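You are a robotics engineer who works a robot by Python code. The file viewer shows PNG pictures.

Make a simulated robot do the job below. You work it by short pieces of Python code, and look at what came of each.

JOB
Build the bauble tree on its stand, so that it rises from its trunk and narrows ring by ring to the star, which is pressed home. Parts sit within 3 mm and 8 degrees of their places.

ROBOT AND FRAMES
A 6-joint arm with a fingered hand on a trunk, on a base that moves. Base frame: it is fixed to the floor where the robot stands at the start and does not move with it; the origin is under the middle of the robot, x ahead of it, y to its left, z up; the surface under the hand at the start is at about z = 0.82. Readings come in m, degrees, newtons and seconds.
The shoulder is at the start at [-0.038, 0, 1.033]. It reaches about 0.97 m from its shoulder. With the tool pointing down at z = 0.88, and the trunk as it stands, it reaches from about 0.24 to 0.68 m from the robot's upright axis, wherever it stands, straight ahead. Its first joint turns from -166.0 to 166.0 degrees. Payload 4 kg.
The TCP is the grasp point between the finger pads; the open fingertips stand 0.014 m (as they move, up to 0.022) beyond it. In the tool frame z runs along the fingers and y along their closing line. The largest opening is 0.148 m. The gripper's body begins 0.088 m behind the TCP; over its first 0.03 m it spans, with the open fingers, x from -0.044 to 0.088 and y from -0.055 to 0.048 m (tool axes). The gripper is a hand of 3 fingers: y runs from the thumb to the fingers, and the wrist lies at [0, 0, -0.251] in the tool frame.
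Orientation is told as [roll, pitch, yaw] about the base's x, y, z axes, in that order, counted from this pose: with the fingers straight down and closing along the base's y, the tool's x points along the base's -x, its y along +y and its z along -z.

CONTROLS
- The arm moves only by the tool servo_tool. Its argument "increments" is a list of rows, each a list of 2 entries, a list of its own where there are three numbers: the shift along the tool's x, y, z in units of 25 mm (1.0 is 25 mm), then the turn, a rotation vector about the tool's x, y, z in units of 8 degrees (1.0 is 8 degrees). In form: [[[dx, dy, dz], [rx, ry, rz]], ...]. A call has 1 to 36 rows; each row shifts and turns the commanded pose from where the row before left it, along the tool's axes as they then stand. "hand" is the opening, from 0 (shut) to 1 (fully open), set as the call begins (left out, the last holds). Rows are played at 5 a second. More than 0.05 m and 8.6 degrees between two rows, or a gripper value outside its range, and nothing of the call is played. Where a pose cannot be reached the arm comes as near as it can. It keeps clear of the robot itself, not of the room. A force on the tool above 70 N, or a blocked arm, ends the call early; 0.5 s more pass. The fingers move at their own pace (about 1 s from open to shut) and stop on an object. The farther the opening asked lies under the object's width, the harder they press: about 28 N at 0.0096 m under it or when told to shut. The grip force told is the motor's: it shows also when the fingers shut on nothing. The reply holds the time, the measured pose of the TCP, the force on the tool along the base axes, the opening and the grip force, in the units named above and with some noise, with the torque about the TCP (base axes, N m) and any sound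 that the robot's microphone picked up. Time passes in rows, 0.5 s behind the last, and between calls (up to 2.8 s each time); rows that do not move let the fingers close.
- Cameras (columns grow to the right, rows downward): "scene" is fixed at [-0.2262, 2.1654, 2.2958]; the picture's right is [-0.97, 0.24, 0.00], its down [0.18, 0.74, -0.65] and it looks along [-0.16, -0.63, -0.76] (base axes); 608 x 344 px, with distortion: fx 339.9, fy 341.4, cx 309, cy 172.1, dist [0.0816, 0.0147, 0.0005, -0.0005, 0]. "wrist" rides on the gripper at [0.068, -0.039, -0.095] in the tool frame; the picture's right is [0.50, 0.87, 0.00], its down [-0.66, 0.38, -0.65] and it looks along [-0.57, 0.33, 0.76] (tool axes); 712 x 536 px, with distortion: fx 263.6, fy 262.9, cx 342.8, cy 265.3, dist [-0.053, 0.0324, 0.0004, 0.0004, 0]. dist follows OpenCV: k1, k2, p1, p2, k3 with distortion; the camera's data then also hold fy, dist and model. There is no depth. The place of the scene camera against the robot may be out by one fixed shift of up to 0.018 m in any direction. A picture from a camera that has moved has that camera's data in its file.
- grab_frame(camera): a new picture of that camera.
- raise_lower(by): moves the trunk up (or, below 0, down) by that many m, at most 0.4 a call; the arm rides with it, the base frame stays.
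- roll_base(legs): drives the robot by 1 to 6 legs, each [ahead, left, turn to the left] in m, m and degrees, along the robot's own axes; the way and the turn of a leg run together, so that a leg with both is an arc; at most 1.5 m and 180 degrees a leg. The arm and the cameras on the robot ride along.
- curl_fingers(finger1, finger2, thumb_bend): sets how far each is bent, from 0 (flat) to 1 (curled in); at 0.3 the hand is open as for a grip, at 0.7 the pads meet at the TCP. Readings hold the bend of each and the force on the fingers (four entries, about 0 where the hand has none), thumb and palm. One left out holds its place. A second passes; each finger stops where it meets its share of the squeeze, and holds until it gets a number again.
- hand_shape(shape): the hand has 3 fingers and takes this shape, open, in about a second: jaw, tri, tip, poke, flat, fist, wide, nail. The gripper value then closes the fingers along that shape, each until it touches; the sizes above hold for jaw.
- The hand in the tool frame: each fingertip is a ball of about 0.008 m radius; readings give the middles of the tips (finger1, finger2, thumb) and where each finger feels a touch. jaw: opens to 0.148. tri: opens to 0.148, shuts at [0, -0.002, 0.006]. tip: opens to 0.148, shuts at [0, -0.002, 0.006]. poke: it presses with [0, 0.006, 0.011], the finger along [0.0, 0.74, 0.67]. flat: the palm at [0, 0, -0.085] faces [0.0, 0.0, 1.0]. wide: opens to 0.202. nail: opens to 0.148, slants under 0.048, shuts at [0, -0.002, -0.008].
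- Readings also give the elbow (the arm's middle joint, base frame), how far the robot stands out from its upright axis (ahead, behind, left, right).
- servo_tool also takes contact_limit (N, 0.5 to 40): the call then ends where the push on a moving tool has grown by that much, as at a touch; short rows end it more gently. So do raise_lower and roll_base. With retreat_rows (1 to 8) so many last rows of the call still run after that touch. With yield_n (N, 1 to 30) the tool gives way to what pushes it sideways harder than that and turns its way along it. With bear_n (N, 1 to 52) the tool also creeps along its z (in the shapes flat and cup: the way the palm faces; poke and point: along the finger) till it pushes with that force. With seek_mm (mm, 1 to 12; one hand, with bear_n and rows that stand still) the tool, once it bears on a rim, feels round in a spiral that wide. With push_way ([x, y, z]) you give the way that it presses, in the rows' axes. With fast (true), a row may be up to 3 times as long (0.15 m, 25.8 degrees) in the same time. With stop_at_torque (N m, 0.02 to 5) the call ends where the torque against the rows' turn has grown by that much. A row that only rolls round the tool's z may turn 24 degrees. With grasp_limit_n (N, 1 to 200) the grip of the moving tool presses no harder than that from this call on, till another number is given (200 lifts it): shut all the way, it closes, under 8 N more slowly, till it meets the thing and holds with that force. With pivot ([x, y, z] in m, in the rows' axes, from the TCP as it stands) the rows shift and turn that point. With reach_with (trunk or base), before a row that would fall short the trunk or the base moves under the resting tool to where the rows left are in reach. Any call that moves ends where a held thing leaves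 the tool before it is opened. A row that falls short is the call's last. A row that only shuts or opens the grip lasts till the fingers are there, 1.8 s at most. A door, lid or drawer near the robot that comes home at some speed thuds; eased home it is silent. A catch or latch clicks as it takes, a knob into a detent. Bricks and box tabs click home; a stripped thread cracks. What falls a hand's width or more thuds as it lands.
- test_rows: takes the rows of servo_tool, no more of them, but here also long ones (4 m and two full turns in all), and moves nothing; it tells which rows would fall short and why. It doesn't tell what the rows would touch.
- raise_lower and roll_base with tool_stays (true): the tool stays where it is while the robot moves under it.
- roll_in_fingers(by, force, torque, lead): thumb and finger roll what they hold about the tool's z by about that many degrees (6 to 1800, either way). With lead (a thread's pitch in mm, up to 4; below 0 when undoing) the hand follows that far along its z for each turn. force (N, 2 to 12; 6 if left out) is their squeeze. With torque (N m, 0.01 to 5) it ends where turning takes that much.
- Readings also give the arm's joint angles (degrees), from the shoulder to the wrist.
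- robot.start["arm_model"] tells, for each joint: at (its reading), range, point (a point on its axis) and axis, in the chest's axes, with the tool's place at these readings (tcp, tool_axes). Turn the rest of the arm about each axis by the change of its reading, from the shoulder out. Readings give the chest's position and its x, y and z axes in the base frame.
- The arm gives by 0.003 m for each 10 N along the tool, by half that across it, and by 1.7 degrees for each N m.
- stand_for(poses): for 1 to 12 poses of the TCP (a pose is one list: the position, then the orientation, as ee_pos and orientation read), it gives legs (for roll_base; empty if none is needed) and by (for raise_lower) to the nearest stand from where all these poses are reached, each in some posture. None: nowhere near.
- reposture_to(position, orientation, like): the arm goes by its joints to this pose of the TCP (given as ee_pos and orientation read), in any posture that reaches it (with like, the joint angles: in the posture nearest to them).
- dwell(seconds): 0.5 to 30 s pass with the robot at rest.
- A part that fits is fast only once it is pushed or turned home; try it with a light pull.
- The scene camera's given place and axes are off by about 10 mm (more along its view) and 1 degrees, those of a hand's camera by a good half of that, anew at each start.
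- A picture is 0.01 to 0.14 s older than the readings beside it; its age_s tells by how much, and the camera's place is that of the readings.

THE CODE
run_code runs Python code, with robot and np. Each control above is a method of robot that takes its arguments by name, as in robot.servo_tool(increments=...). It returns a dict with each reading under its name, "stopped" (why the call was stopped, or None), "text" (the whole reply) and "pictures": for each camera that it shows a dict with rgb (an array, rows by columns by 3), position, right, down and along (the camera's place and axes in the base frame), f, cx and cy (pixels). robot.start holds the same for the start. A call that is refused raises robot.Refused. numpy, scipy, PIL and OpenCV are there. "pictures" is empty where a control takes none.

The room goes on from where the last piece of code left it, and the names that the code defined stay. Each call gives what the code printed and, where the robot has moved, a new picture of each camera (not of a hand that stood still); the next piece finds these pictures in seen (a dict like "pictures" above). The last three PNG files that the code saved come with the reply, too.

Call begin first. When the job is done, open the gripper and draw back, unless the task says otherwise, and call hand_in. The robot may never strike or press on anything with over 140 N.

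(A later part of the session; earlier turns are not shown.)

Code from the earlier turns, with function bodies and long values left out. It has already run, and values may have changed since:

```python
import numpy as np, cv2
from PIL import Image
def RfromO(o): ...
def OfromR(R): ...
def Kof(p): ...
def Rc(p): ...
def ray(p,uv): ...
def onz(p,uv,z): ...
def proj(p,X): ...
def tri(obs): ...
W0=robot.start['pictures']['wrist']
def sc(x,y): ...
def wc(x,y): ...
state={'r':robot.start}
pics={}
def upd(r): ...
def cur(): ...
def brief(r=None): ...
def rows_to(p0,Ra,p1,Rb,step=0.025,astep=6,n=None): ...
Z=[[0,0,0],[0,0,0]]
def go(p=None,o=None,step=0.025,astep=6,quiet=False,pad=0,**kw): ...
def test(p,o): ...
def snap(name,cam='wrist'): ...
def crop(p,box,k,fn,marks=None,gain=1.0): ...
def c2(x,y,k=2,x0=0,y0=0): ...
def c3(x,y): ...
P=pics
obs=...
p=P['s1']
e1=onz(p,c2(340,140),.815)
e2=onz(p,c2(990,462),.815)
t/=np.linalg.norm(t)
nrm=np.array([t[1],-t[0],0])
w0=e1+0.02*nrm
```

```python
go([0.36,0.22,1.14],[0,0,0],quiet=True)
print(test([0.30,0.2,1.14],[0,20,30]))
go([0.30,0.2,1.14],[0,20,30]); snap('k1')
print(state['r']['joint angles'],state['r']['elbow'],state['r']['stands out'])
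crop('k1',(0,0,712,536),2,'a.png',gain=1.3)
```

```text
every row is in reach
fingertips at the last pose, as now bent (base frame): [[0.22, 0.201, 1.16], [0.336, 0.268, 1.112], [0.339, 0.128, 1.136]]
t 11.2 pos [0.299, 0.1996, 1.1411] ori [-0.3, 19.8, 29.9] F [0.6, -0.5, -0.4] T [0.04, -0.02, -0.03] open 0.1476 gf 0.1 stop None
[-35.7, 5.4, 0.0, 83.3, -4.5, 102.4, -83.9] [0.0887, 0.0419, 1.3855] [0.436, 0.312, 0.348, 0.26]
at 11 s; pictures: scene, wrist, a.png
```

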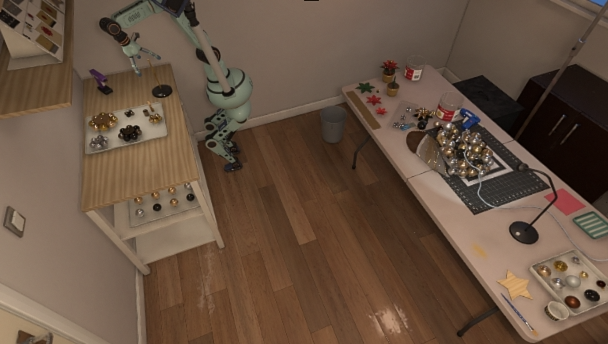

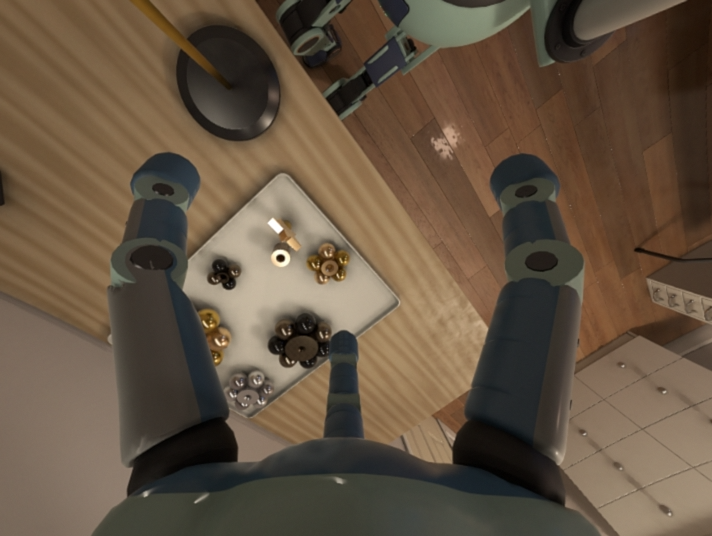

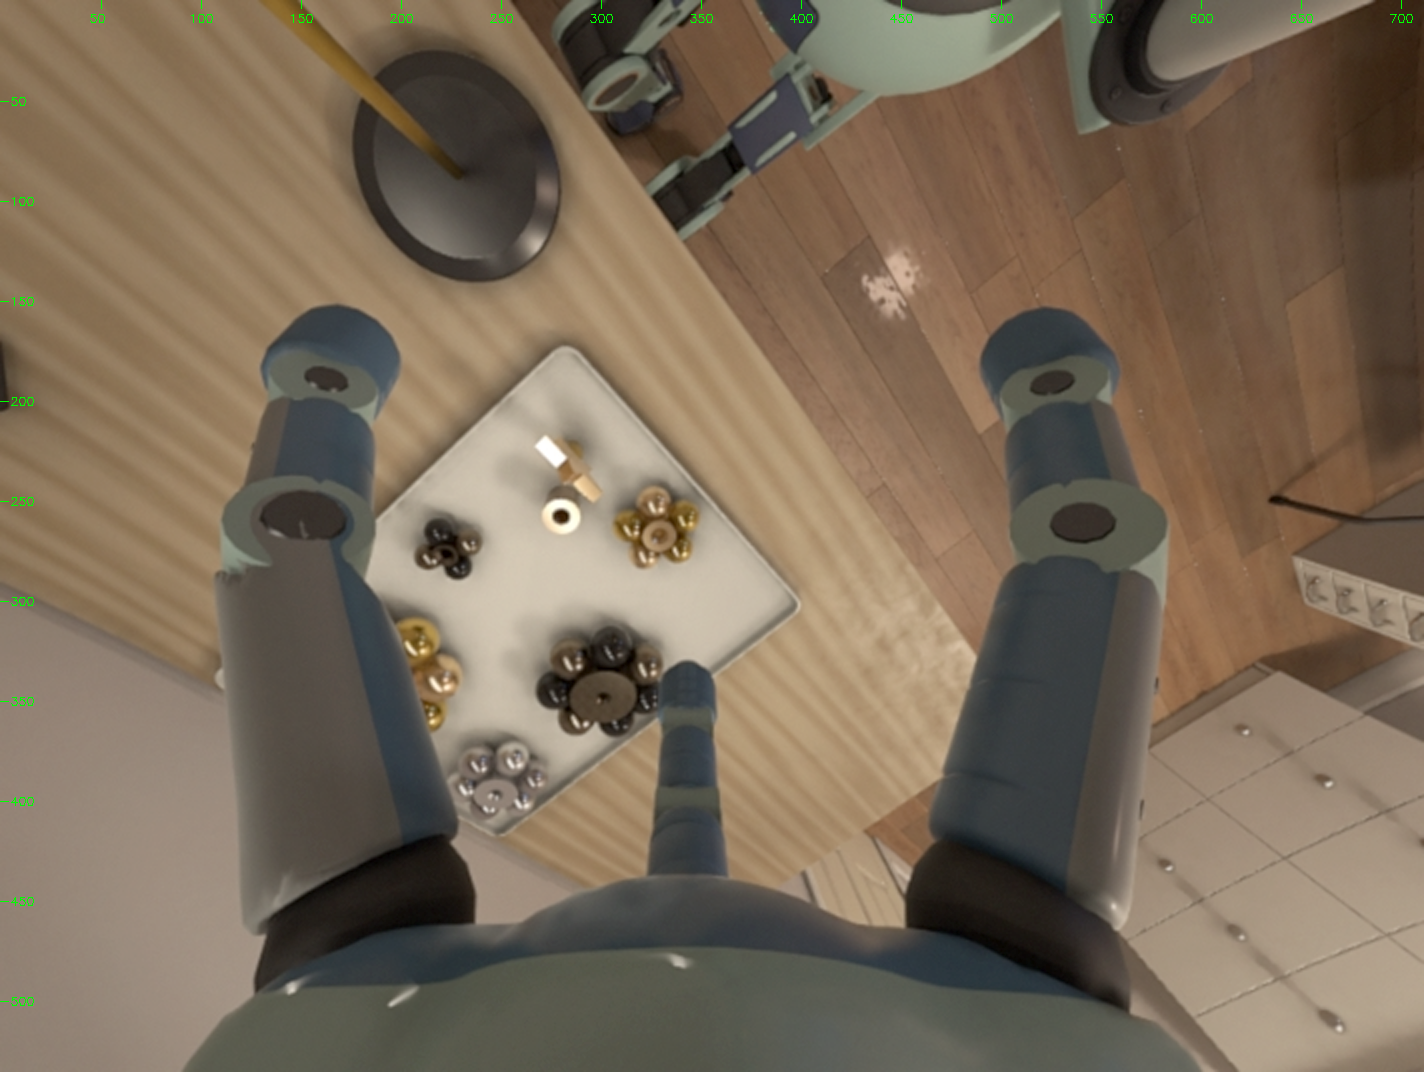

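```python
p=P['k1']
f1=onz(p,c2(500,0),.815);f2=onz(p,c2(975,650),.815);print(f1,f2,(w0-f1)@nrm,(w0-f2)@nrm)
# knees
print('right knee axle',tri([(P['k1'],c2(617,88)),(P['sc1'],c2(1048,636,5))]))
print('knee front a0/a1',tri([(W0,(484,66)),(P['a0'],(481,63)),(P['a1'],c2(875,97)),(P['a2'],c2(790,33))]))
for z in (.3,.35,.4,.45,.5):
    print(z,onz(P['a1'],c2(875,97),z).round(3),onz(P['sc1'],c2(1023,640,5),z).round(3),onz(P['sc1'],c2(1028,722,5),z).round(3))
print(robot.stand_for(poses=[[.647,.3,.84,0,0,0],[.653,.479,.84,0,0,0]])['text'])
print(robot.stand_for(poses=[[.647,.3,.84,0,0,0]])['text'])
for x in (.66,.68,.7,.72,.75,.78): print(x,robot.stand_for(poses=[[x,0,.84,0,0,0]])['text'].replace('\n',' '))
```

```text
[ 0.23723976 -0.0224436   0.815     ] [0.13133918 0.68031209 0.815     ] 0.6094419114213656 0.6242287611765311
right knee axle (array([ 0.08524945, -0.05959594,  0.40549509]), [array([  5.7, -10.5]), array([-2.7,  1.8])])
knee front a0/a1 (array([0.14586222, 0.14906239, 0.35485859]), [array([ 1.3, -1.2]), array([-1.5,  1.4]), array([ 0.5, -0.3]), array([-0.2,  0.1])])
0.3 [0.14  0.162 0.3  ] [ 0.121 -0.202  0.3  ] [0.123 0.003 0.3  ]
0.35 [0.146 0.15  0.35 ] [ 0.112 -0.143  0.35 ] [0.114 0.057 0.35 ]
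0.4 [0.153 0.137 0.4  ] [ 0.103 -0.083  0.4  ] [0.105 0.111 0.4  ]
0.45 [0.159 0.125 0.45 ] [ 0.095 -0.024  0.45 ] [0.096 0.165 0.45 ]
0.5 [0.166 0.113 0.5  ] [0.086 0.035 0.5  ] [0.088 0.219 0.5  ]
legs: [[0.075, 0.3, 0.0]]
by: 0.1
legs: [[0.075, 0.225, 0.0]]
by: 0.1
0.66 legs: [[0.075, 0.0, 0.0]] by: 0.1
0.68 legs: [[0.075, 0.0, 0.0]] by: 0.1
0.7 legs: [[0.075, 0.0, 0.0]] by: 0.1
0.72 legs: [[0.075, 0.0, 0.0]] by: 0.1
0.75 legs: [[0.075, 0.0, 0.0], [0.0, 0.0, 60.0]] by: 0.1
0.78 legs: None by: None
at 11 s; pictures: scene, wrist
```

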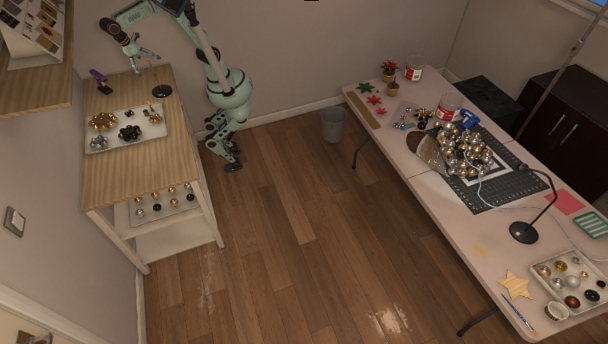

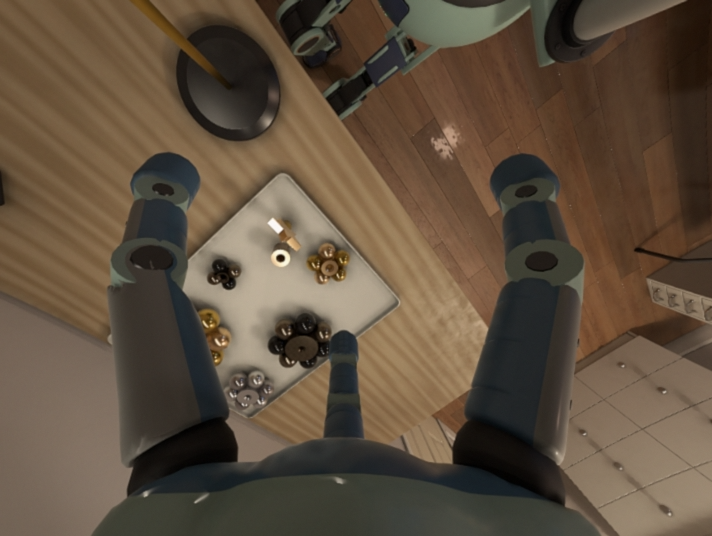

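```python
go([0.30,0.22,1.08],[0,0,0],quiet=True)
r=upd(robot.raise_lower(by=0.1)); print(r['text'])
snap('k2'); snap('sc2','scene')
crop('sc2',(0,0,300,200),4,'b.png',gain=1.2)
for x in (.64,.66,.68,.7,.72): print(x,robot.stand_for(poses=[[x,0,.84,0,0,0]])['text'].replace('\n',' '))
```

```text
time_s: 14.5
ee_pos: [0.2993, 0.2203, 1.1807]
orientation: [0.0, 0.3, -0.1]
force: [0.5, 0.0, 0.8]
ft_torque: [0.01, -0.04, 0.04]
opening: 0.1476
gripper_force: 0.1
shape: jaw
bend: [0.3, 0.3, 0.3]
finger forces: [0.0, 0.0, 0.0, 0.0, 0.0, 0.0]
fingertips: [[0.0705, 0.041, 0.0055], [-0.0716, 0.0412, 0.0059], [0.0, -0.0822, 0.0063]]
joint angles: [-37.7, -3.4, 0.0, 106.7, -4.3, 71.4, -51.1]
elbow: [0.0351, 0.008, 1.5078]
trunk travel left (down, up): [-0.283, 0.034]
robot x, y, heading: [0.0016, 0.0025, 0.1]
stands out: [0.383, 0.272, 0.348, 0.26]
chest position: [-0.0521, 0.0011, 1.1385]
chest axes: [[0.9926, 0.0, -0.1215], [0.0, 1.0, -0.0001], [0.1215, 0.0001, 0.9926]]
0.64 legs: [[0.075, 0.0, 0.0]] by: 0.0
0.66 legs: [[0.075, 0.0, 0.0]] by: 0.0
0.68 legs: [[0.075, 0.0, 0.0]] by: 0.0
0.7 legs: [[0.075, 0.0, 0.0]] by: 0.0
0.72 legs: [[0.075, 0.0, 0.0]] by: 0.0
at 15 s; pictures: scene, wrist, b.png
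```

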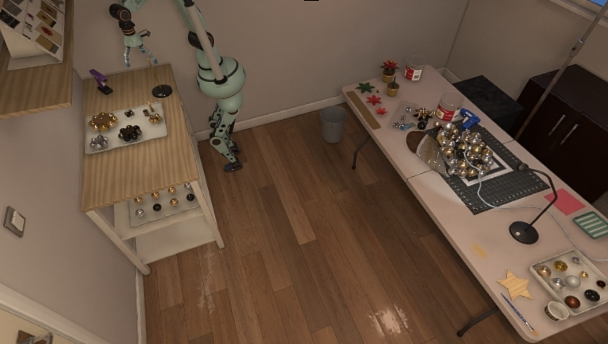

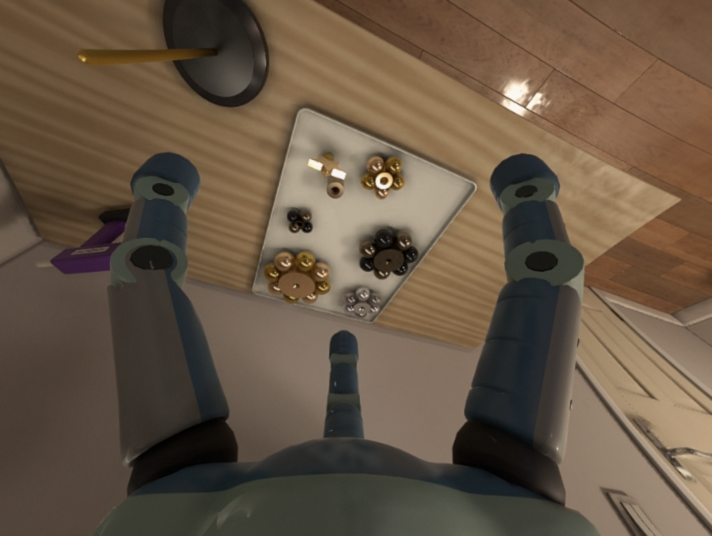

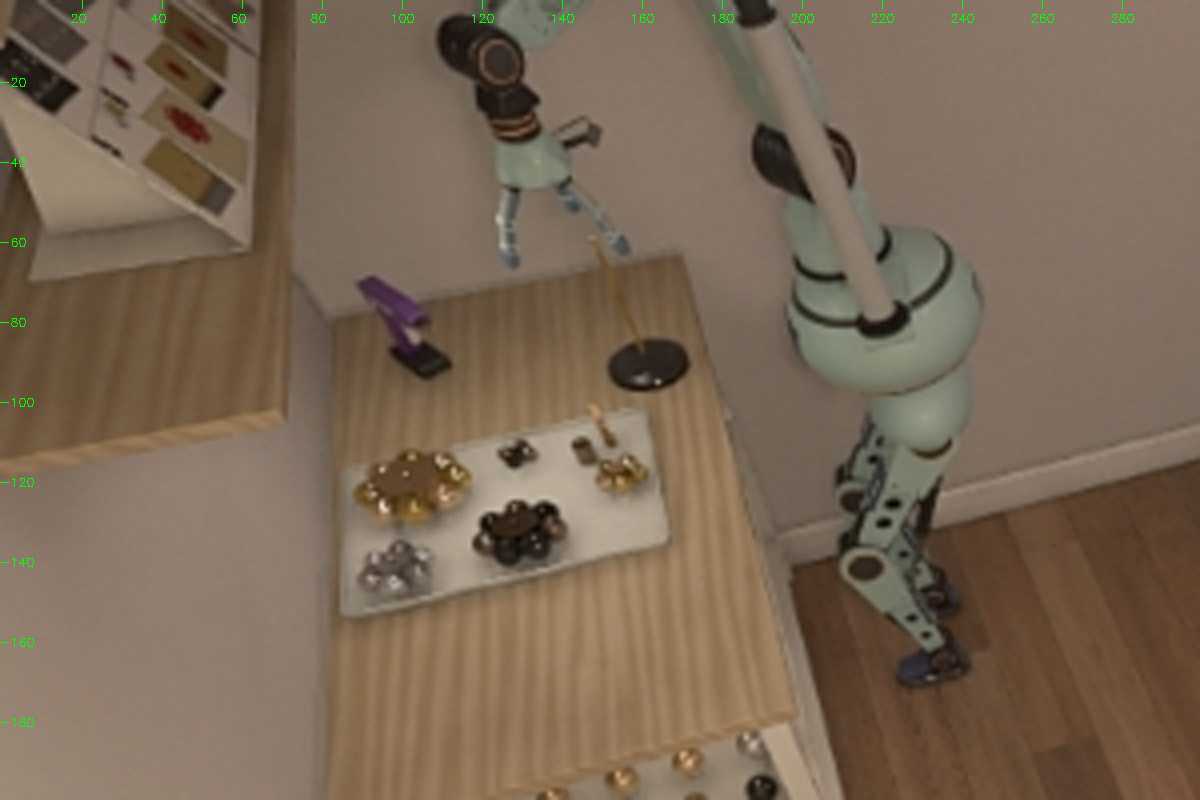

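```python
for x in (.62,.65,.67,.69,.71):
    print(x,test([x,0.05,.84],[0,0,0]).split('fingertips')[0])
```

```text
0.62 every row is in reach

0.65 every row is in reach

0.67 every row is in reach

0.69 every row is in reach

0.71 would fall short: row 15 (row 15: the arm is stretched; short by 0.017 m and 0.0 degrees; no clear posture reaches the last pose from here; it does with the base 0.1 m ahead and 0.0 to the left; it does with the tool turned by [0.0, -15.0, 0.0] degrees about the base axes; with reach_with the robot looks for a place from which the rows are in reach)
at 15 s; pictures: scene, wrist
```

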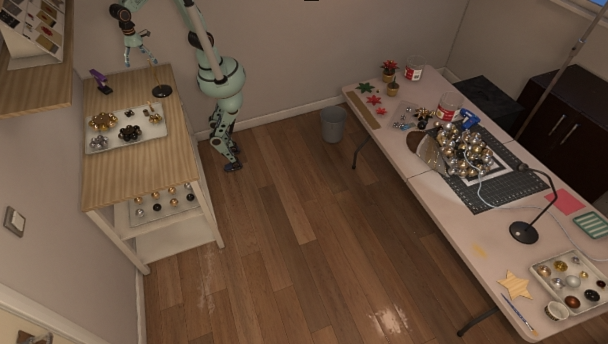

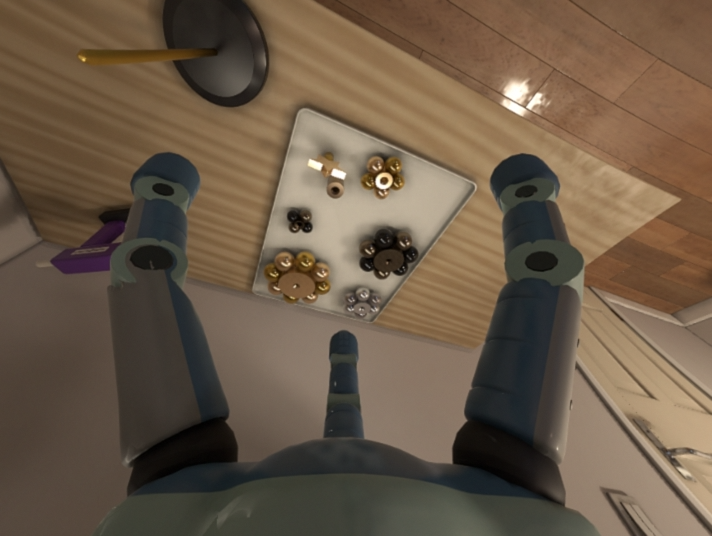

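```python
r=upd(robot.roll_base(legs=[[0,0,8],[0.0,0.355,0]])); print(r['text'])
snap('sc3','scene');snap('k3')
crop('sc3',(0,0,300,260),4,'b.png',gain=1.2)
```

```text
time_s: 19.2
ee_pos: [0.2186, 0.6152, 1.1806]
orientation: [0.0, 0.3, 7.9]
force: [1.4, 0.4, 0.9]
ft_torque: [-0.03, -0.03, -0.02]
opening: 0.1476
gripper_force: 0.0
shape: jaw
bend: [0.3, 0.3, 0.3]
finger forces: [0.1, 0.1, 0.0, 0.0, 0.0, 0.1]
fingertips: [[0.0705, 0.041, 0.0055], [-0.0716, 0.0412, 0.0059], [0.0, -0.0822, 0.0063]]
joint angles: [-37.8, -3.5, 0.0, 106.7, -4.4, 71.5, -51.0]
elbow: [-0.0146, 0.3682, 1.5081]
trunk travel left (down, up): [-0.284, 0.033]
robot x, y, heading: [-0.0474, 0.3546, 8.0]
stands out: [0.384, 0.271, 0.348, 0.26]
chest position: [-0.0997, 0.3485, 1.1384]
chest axes: [[0.9833, 0.1349, -0.1223], [-0.1359, 0.9907, -0.0003], [0.1212, 0.0169, 0.9925]]
at 19 s; pictures: scene, wrist, b.png
```

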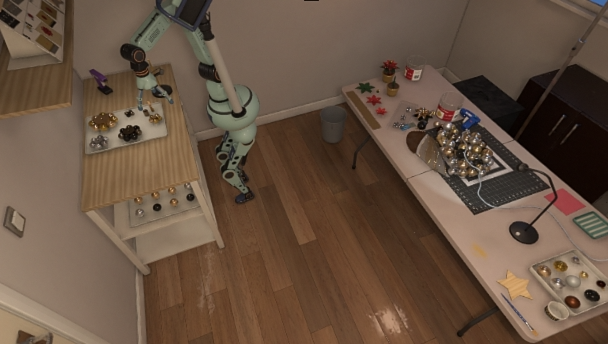

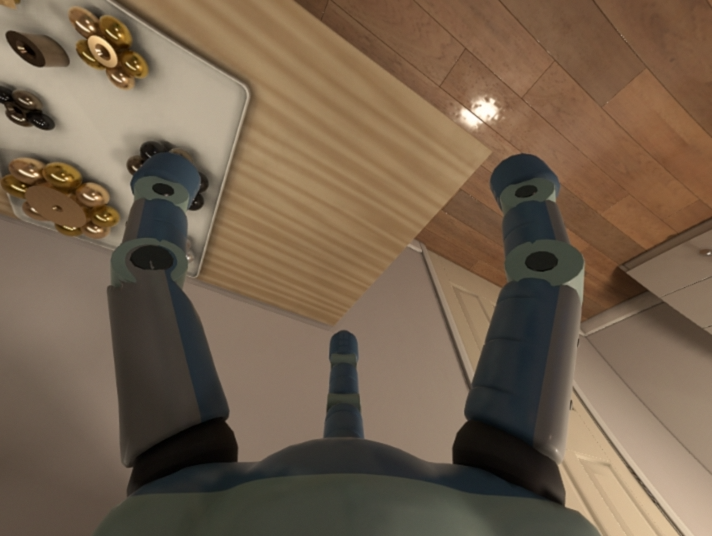

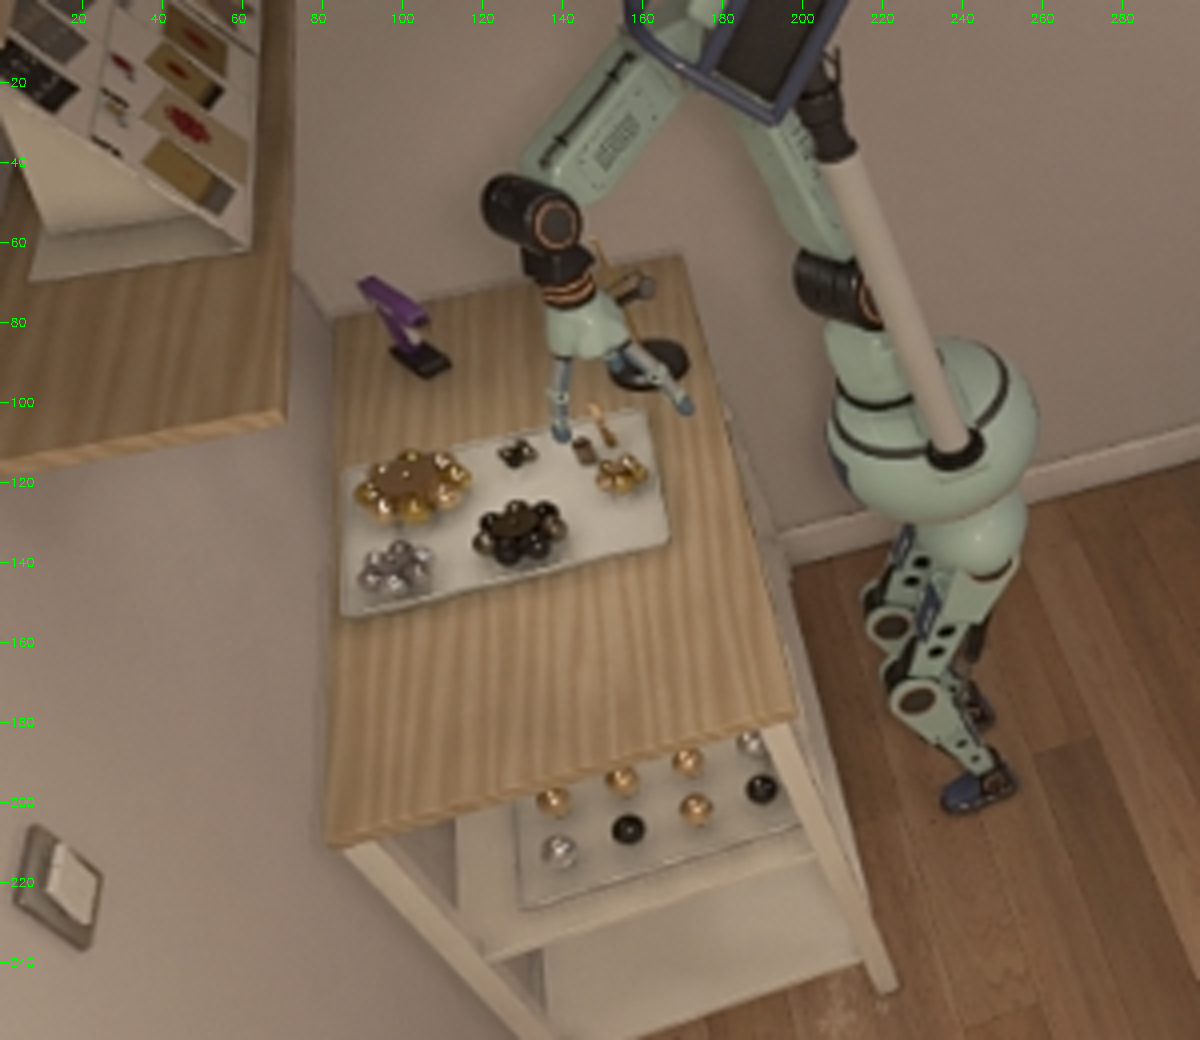

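```python
r=upd(robot.roll_base(legs=[[0.055,0,0]],contact_limit=10)); brief(); print(r['robot x, y, heading'])
for X in ([.653,.479,.835],[.647,.3,.835]): print(test(X,[0,0,0]).split('fingertips')[0])
go([0.30,0.45,1.03],[0,0,0],quiet=True)
go([0.33,0.30,1.0],[0,0,0]); go(None,None,quiet=True); snap('b0')
print(state['r']['text'])
crop('b0',(180,0,530,340),4,'a.png',gain=1.2)
```

```text
t 20.8 pos [0.2732, 0.6215, 1.1805] ori [0.0, 0.3, 7.9] F [-0.3, 0.0, -0.7] T [-0.02, 0.01, -0.02] open 0.1476 gf 0.1 stop None
[0.0098, 0.3616, 7.9]
every row is in reach

every row is in reach

t 25.8 pos [0.3297, 0.3005, 1.0001] ori [0.2, 0.2, -0.1] F [0.0, -0.3, 0.6] T [-0.01, -0.01, 0.03] open 0.1476 gf 0.0 stop None
time_s: 26.1
ee_pos: [0.3295, 0.301, 1.0004]
orientation: [0.1, 0.0, 0.0]
force: [-0.2, -0.2, -1.4]
mean force: [-0.12, -0.13, 0.08]
ft_torque: [0.0, 0.0, -0.02]
opening: 0.1476
gripper_force: 0.1
shape: jaw
bend: [0.3, 0.3, 0.3]
finger forces: [0.0, 0.0, 0.0, 0.0, 0.0, 0.0]
fingertips: [[0.0705, 0.041, 0.0055], [-0.0716, 0.0412, 0.0059], [0.0, -0.0822, 0.0063]]
joint angles: [18.5, 3.7, 0.0, 130.9, 3.5, 38.9, -103.3]
elbow: [0.09, 0.3563, 1.4978]
joints allow a turn about the tool's z of: [270.0, -70.0]
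trunk travel left (down, up): [-0.284, 0.033]
robot x, y, heading: [0.0094, 0.3616, 7.9]
stands out: [0.399, 0.271, 0.348, 0.26]
chest position: [-0.0457, 0.3559, 1.1379]
chest axes: [[0.9833, 0.1349, -0.1223], [-0.1359, 0.9907, 0.0], [0.1212, 0.0166, 0.9925]]
at 26 s; pictures: scene, wrist, a.png
```

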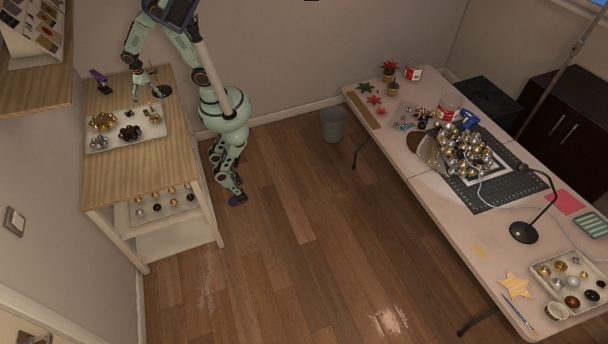

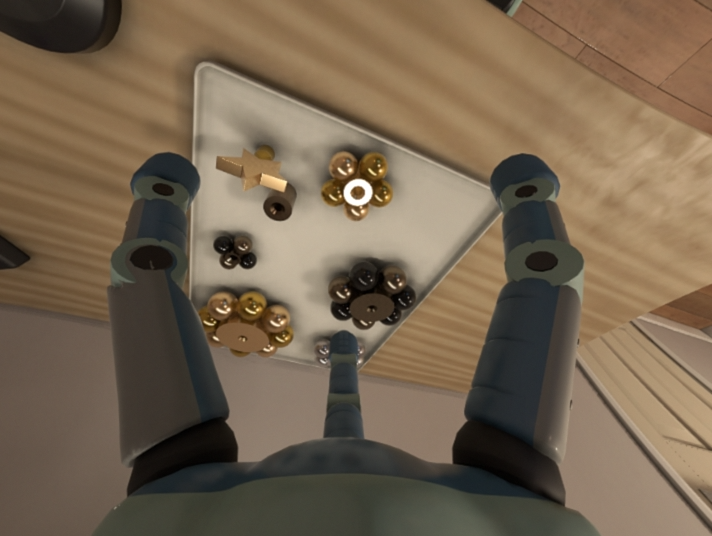

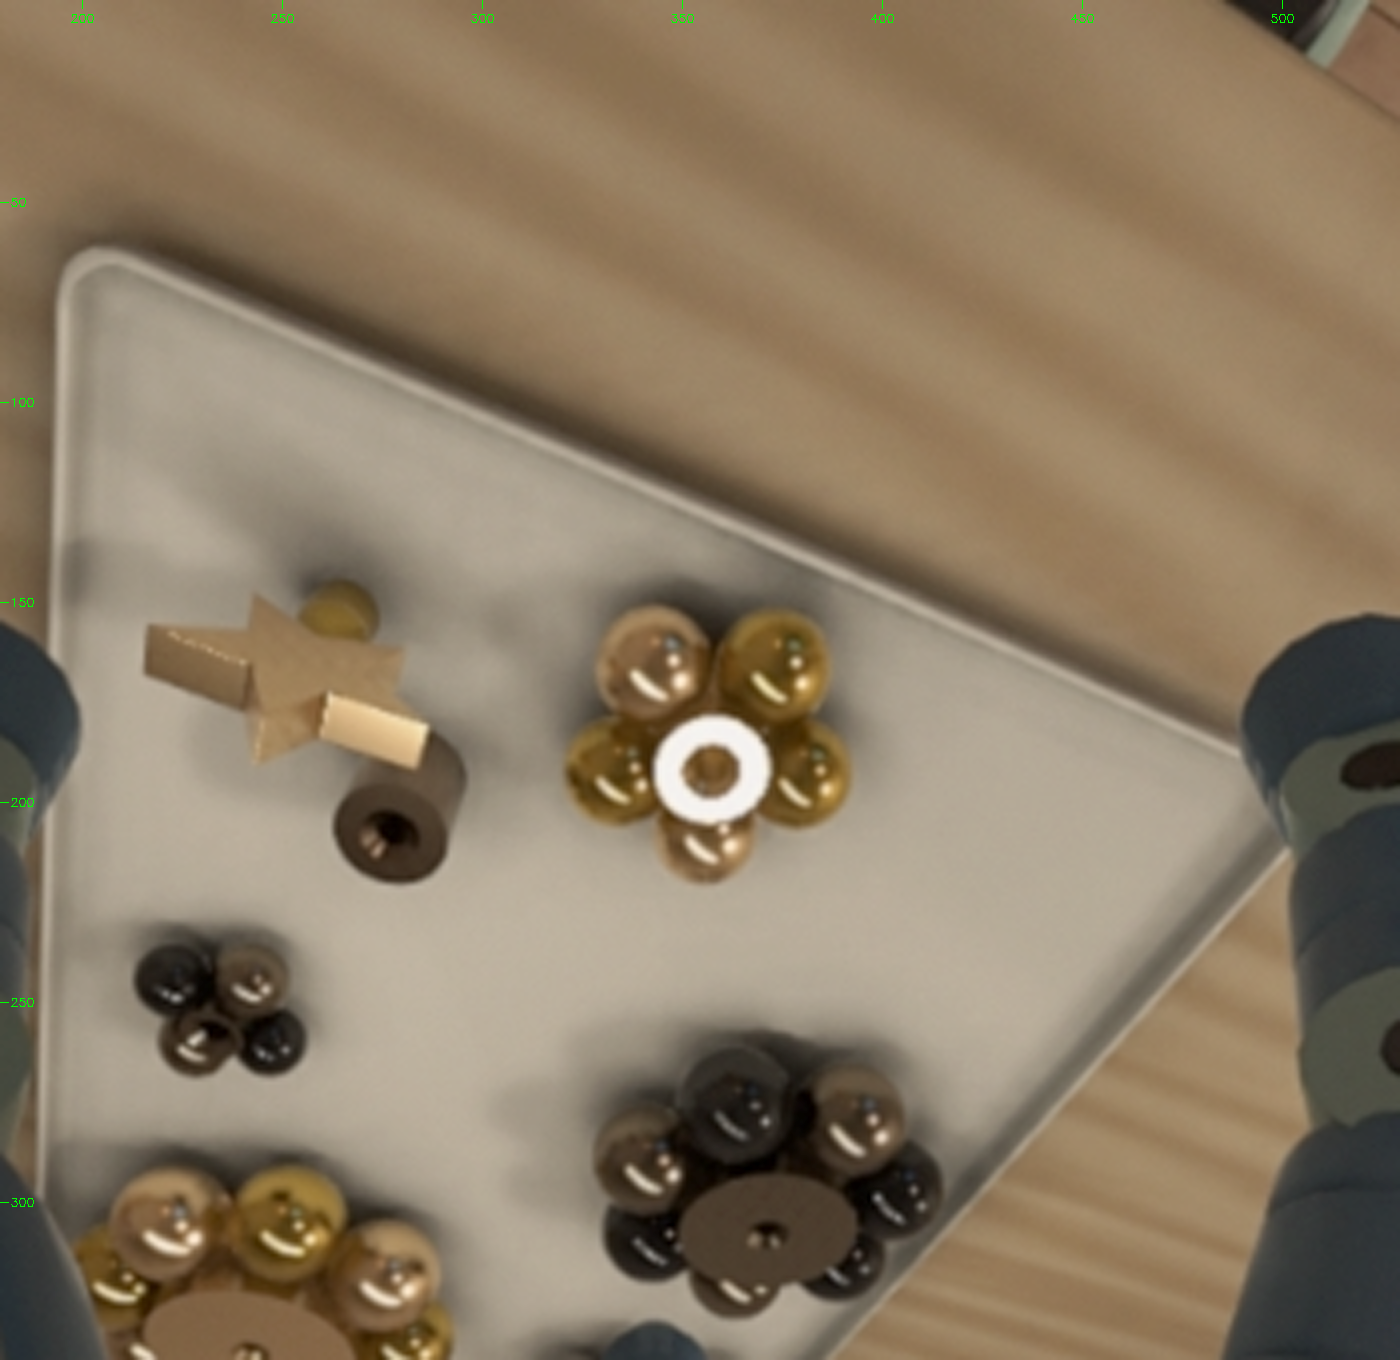

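```python
def settle(n=2):
    return upd(robot.servo_tool(increments=[Z]*n))
def look(name,p,o):
    r=go(p,o,quiet=True,pad=2)
    if r['stopped']: brief(); raise Exception('stop')
    snap(name); print(name,r['ee_pos'],r['orientation'],r['joint angles'])
look('b1',[0.42,0.24,0.98],[0,0,40])
look('b2',[0.44,0.37,0.98],[0,0,-60])
look('b3',[0.48,0.40,0.98],[0,0,-120])
look('b4',[0.53,0.34,0.98],[0,0,-179])
look('b5',[0.52,0.27,0.98],[0,0,-230])
for n,f in zip(['b1','b3','b5'],'abc'): crop(n,(0,0,712,440),2,f+'.png',gain=1.2)
```

```text
b1 [0.4188, 0.2372, 0.9798] [0.1, 0.0, 39.7] [24.1, 18.1, 0.0, 112.9, 4.3, 42.7, -149.0]
b2 [0.441, 0.3717, 0.9806] [0.1, -0.2, -59.8] [6.4, 18.1, 0.0, 112.0, 1.0, 42.8, -29.4]
b3 [0.4799, 0.3994, 0.9795] [-0.3, -0.1, -120.0] [3.2, 23.1, 0.0, 103.3, 0.6, 46.8, 34.2]
b4 [0.5279, 0.3396, 0.9792] [-0.1, 0.3, -178.9] [10.2, 29.1, 0.0, 92.5, 1.7, 51.3, 85.5]
b5 [0.5215, 0.2696, 0.9811] [0.2, 0.3, 130.1] [17.6, 29.1, 0.0, 92.6, 2.3, 51.6, 128.8]
at 39 s; pictures: scene, wrist, a.png, b.png, c.png
```

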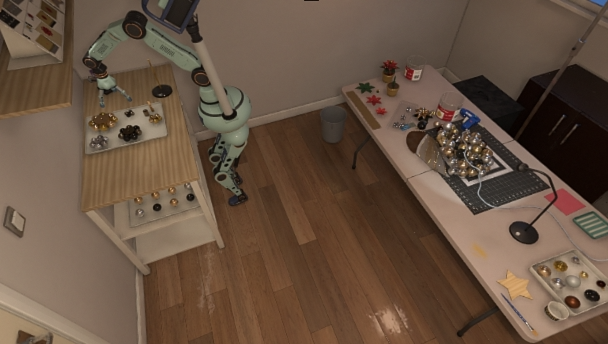

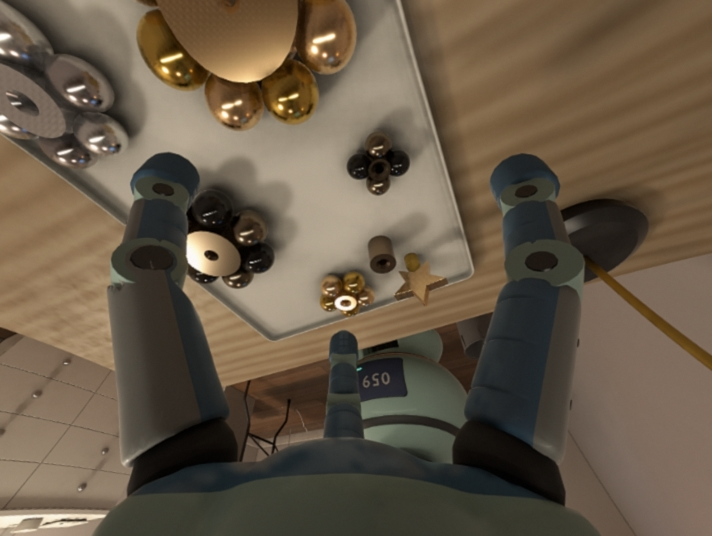

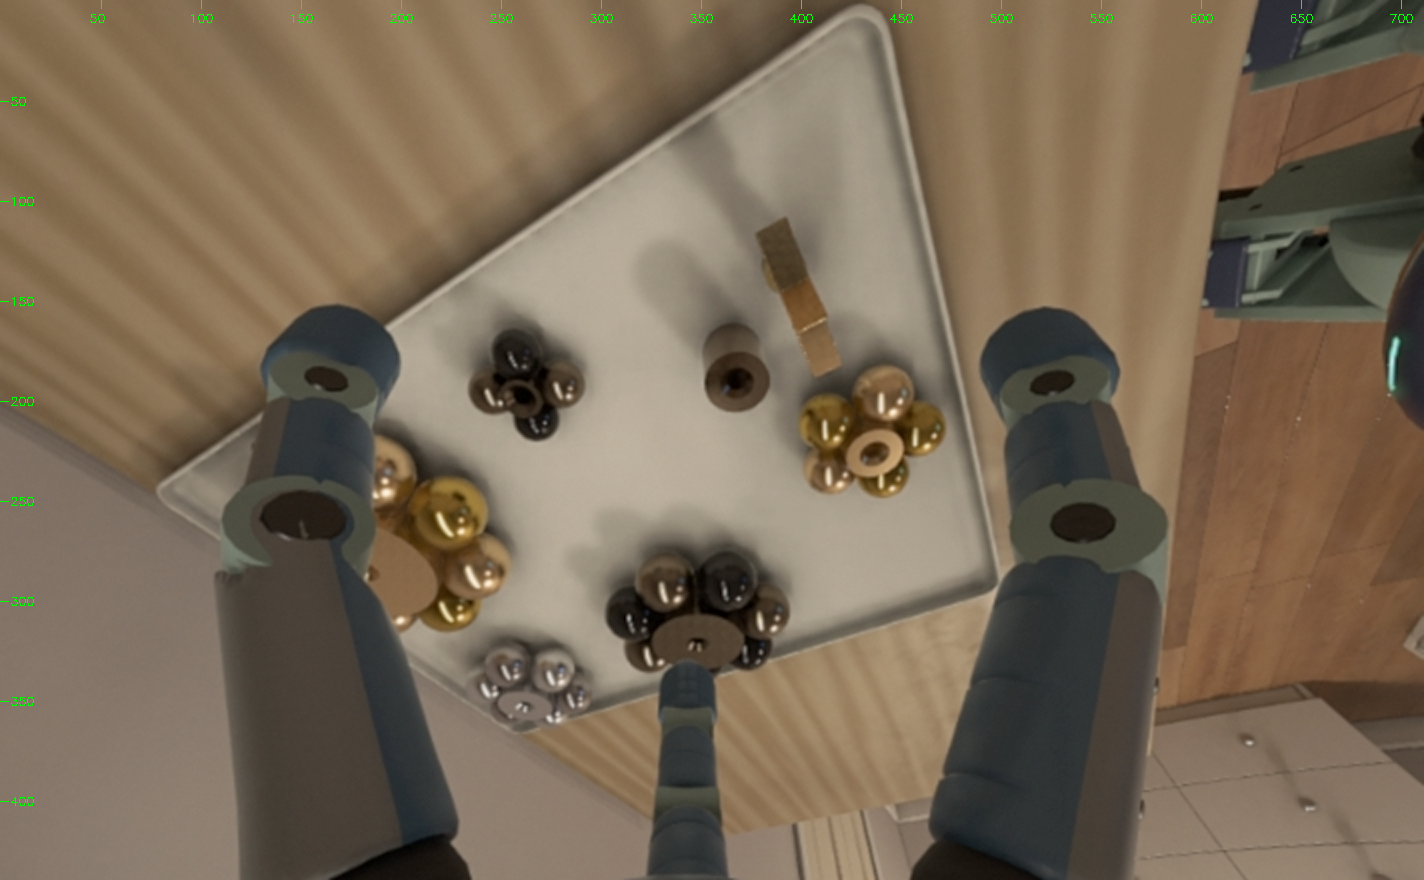

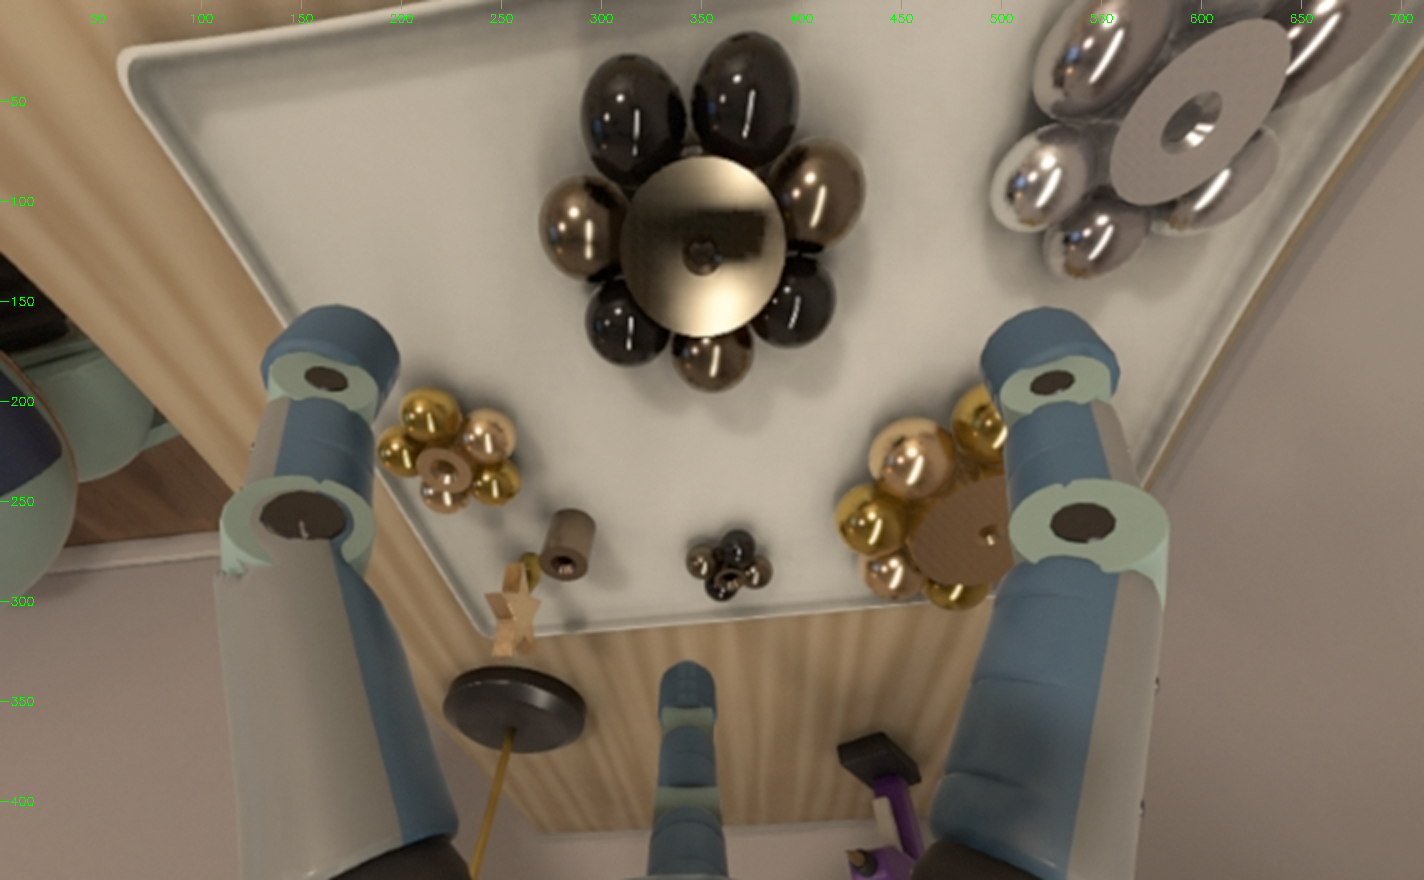

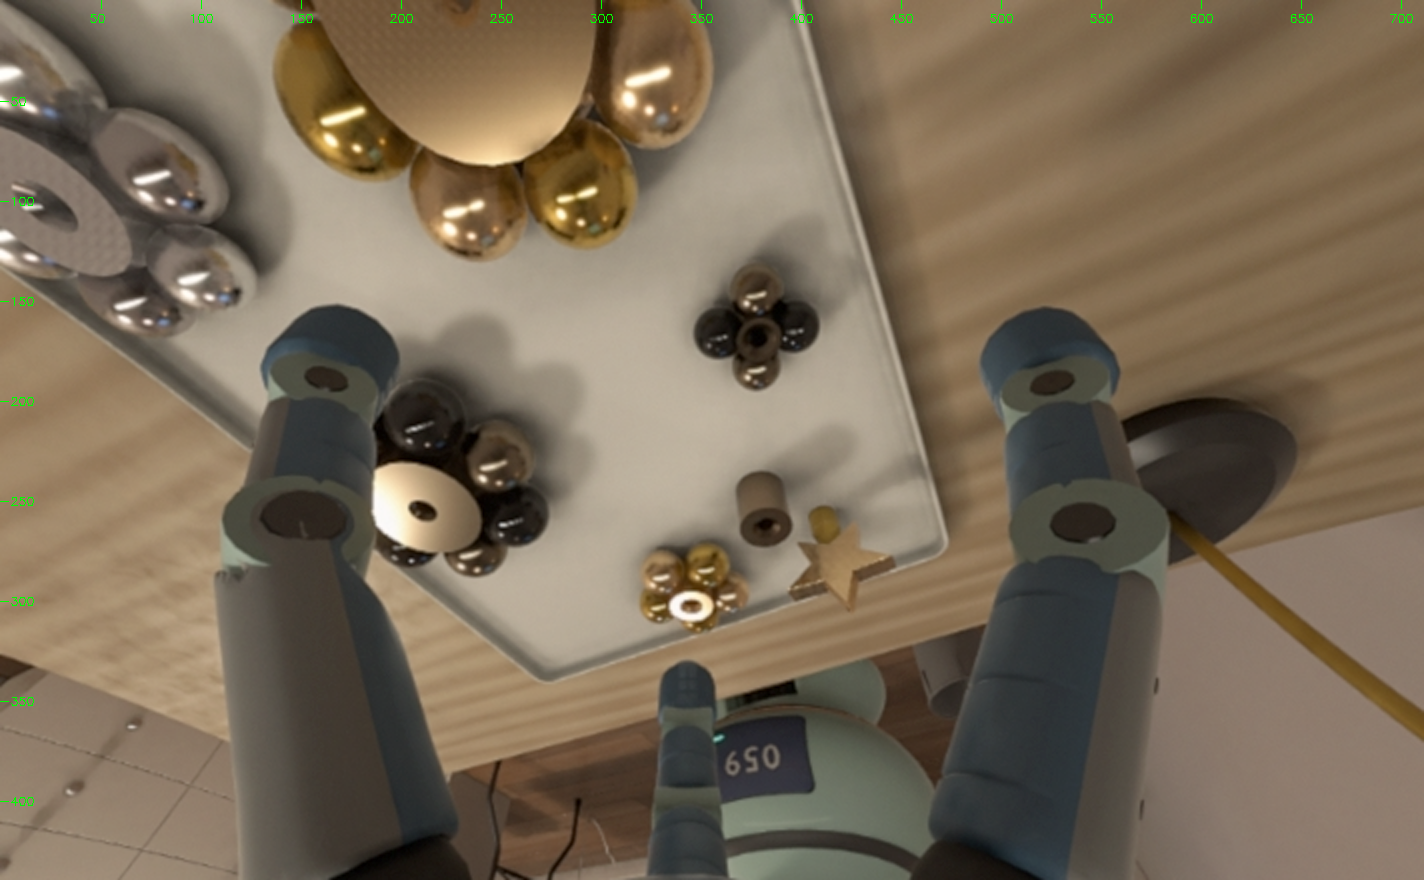

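```python
for n,f in zip(['b2','b4'],'ab'): crop(n,(0,0,712,440),2,f+'.png',gain=1.2)
X0={k:tri([(P[n],uv) for n,uv in v])[0] for k,v in obs.items()}
def sheet(names,pts,fn,h=16,k=7,src=None):
    rows=[]
    for n in names:
        row=[]
        for key in pts:
            uv=proj(P[n],X0[key]) if src is None else src(n,key)
            u,v=int(round(uv[0])),int(round(uv[1]))
            t=np.zeros((2*h*k,2*h*k,3),np.uint8)
            if h<=u<712-h and h<=v<536-h:
                t=cv2.resize(P[n]['rgb'][v-h:v+h,u-h:u+h],None,fx=k,fy=k,interpolation=cv2.INTER_CUBIC)
                t=np.ascontiguousarray((255*(t/255.)**(1/1.5)).astype(np.uint8))
                cv2.circle(t,(int((uv[0]-u+h+.5)*k),int((uv[1]-v+h+.5)*k)),2,(0,255,0),-1)
                cv2.putText(t,f'{n} {key}',(2,12),0,.45,(0,255,255),1)
            row.append(t)
        rows.append(np.hstack(row))
    Image.fromarray(np.vstack(rows)).save(fn)
sheet(['b0','b1','b2','b3','b4','b5'],['r8','r7','r6','r5','r4','trunk'],'c.png')
```

```text
at 39 s; pictures: a.png, b.png, c.png
```

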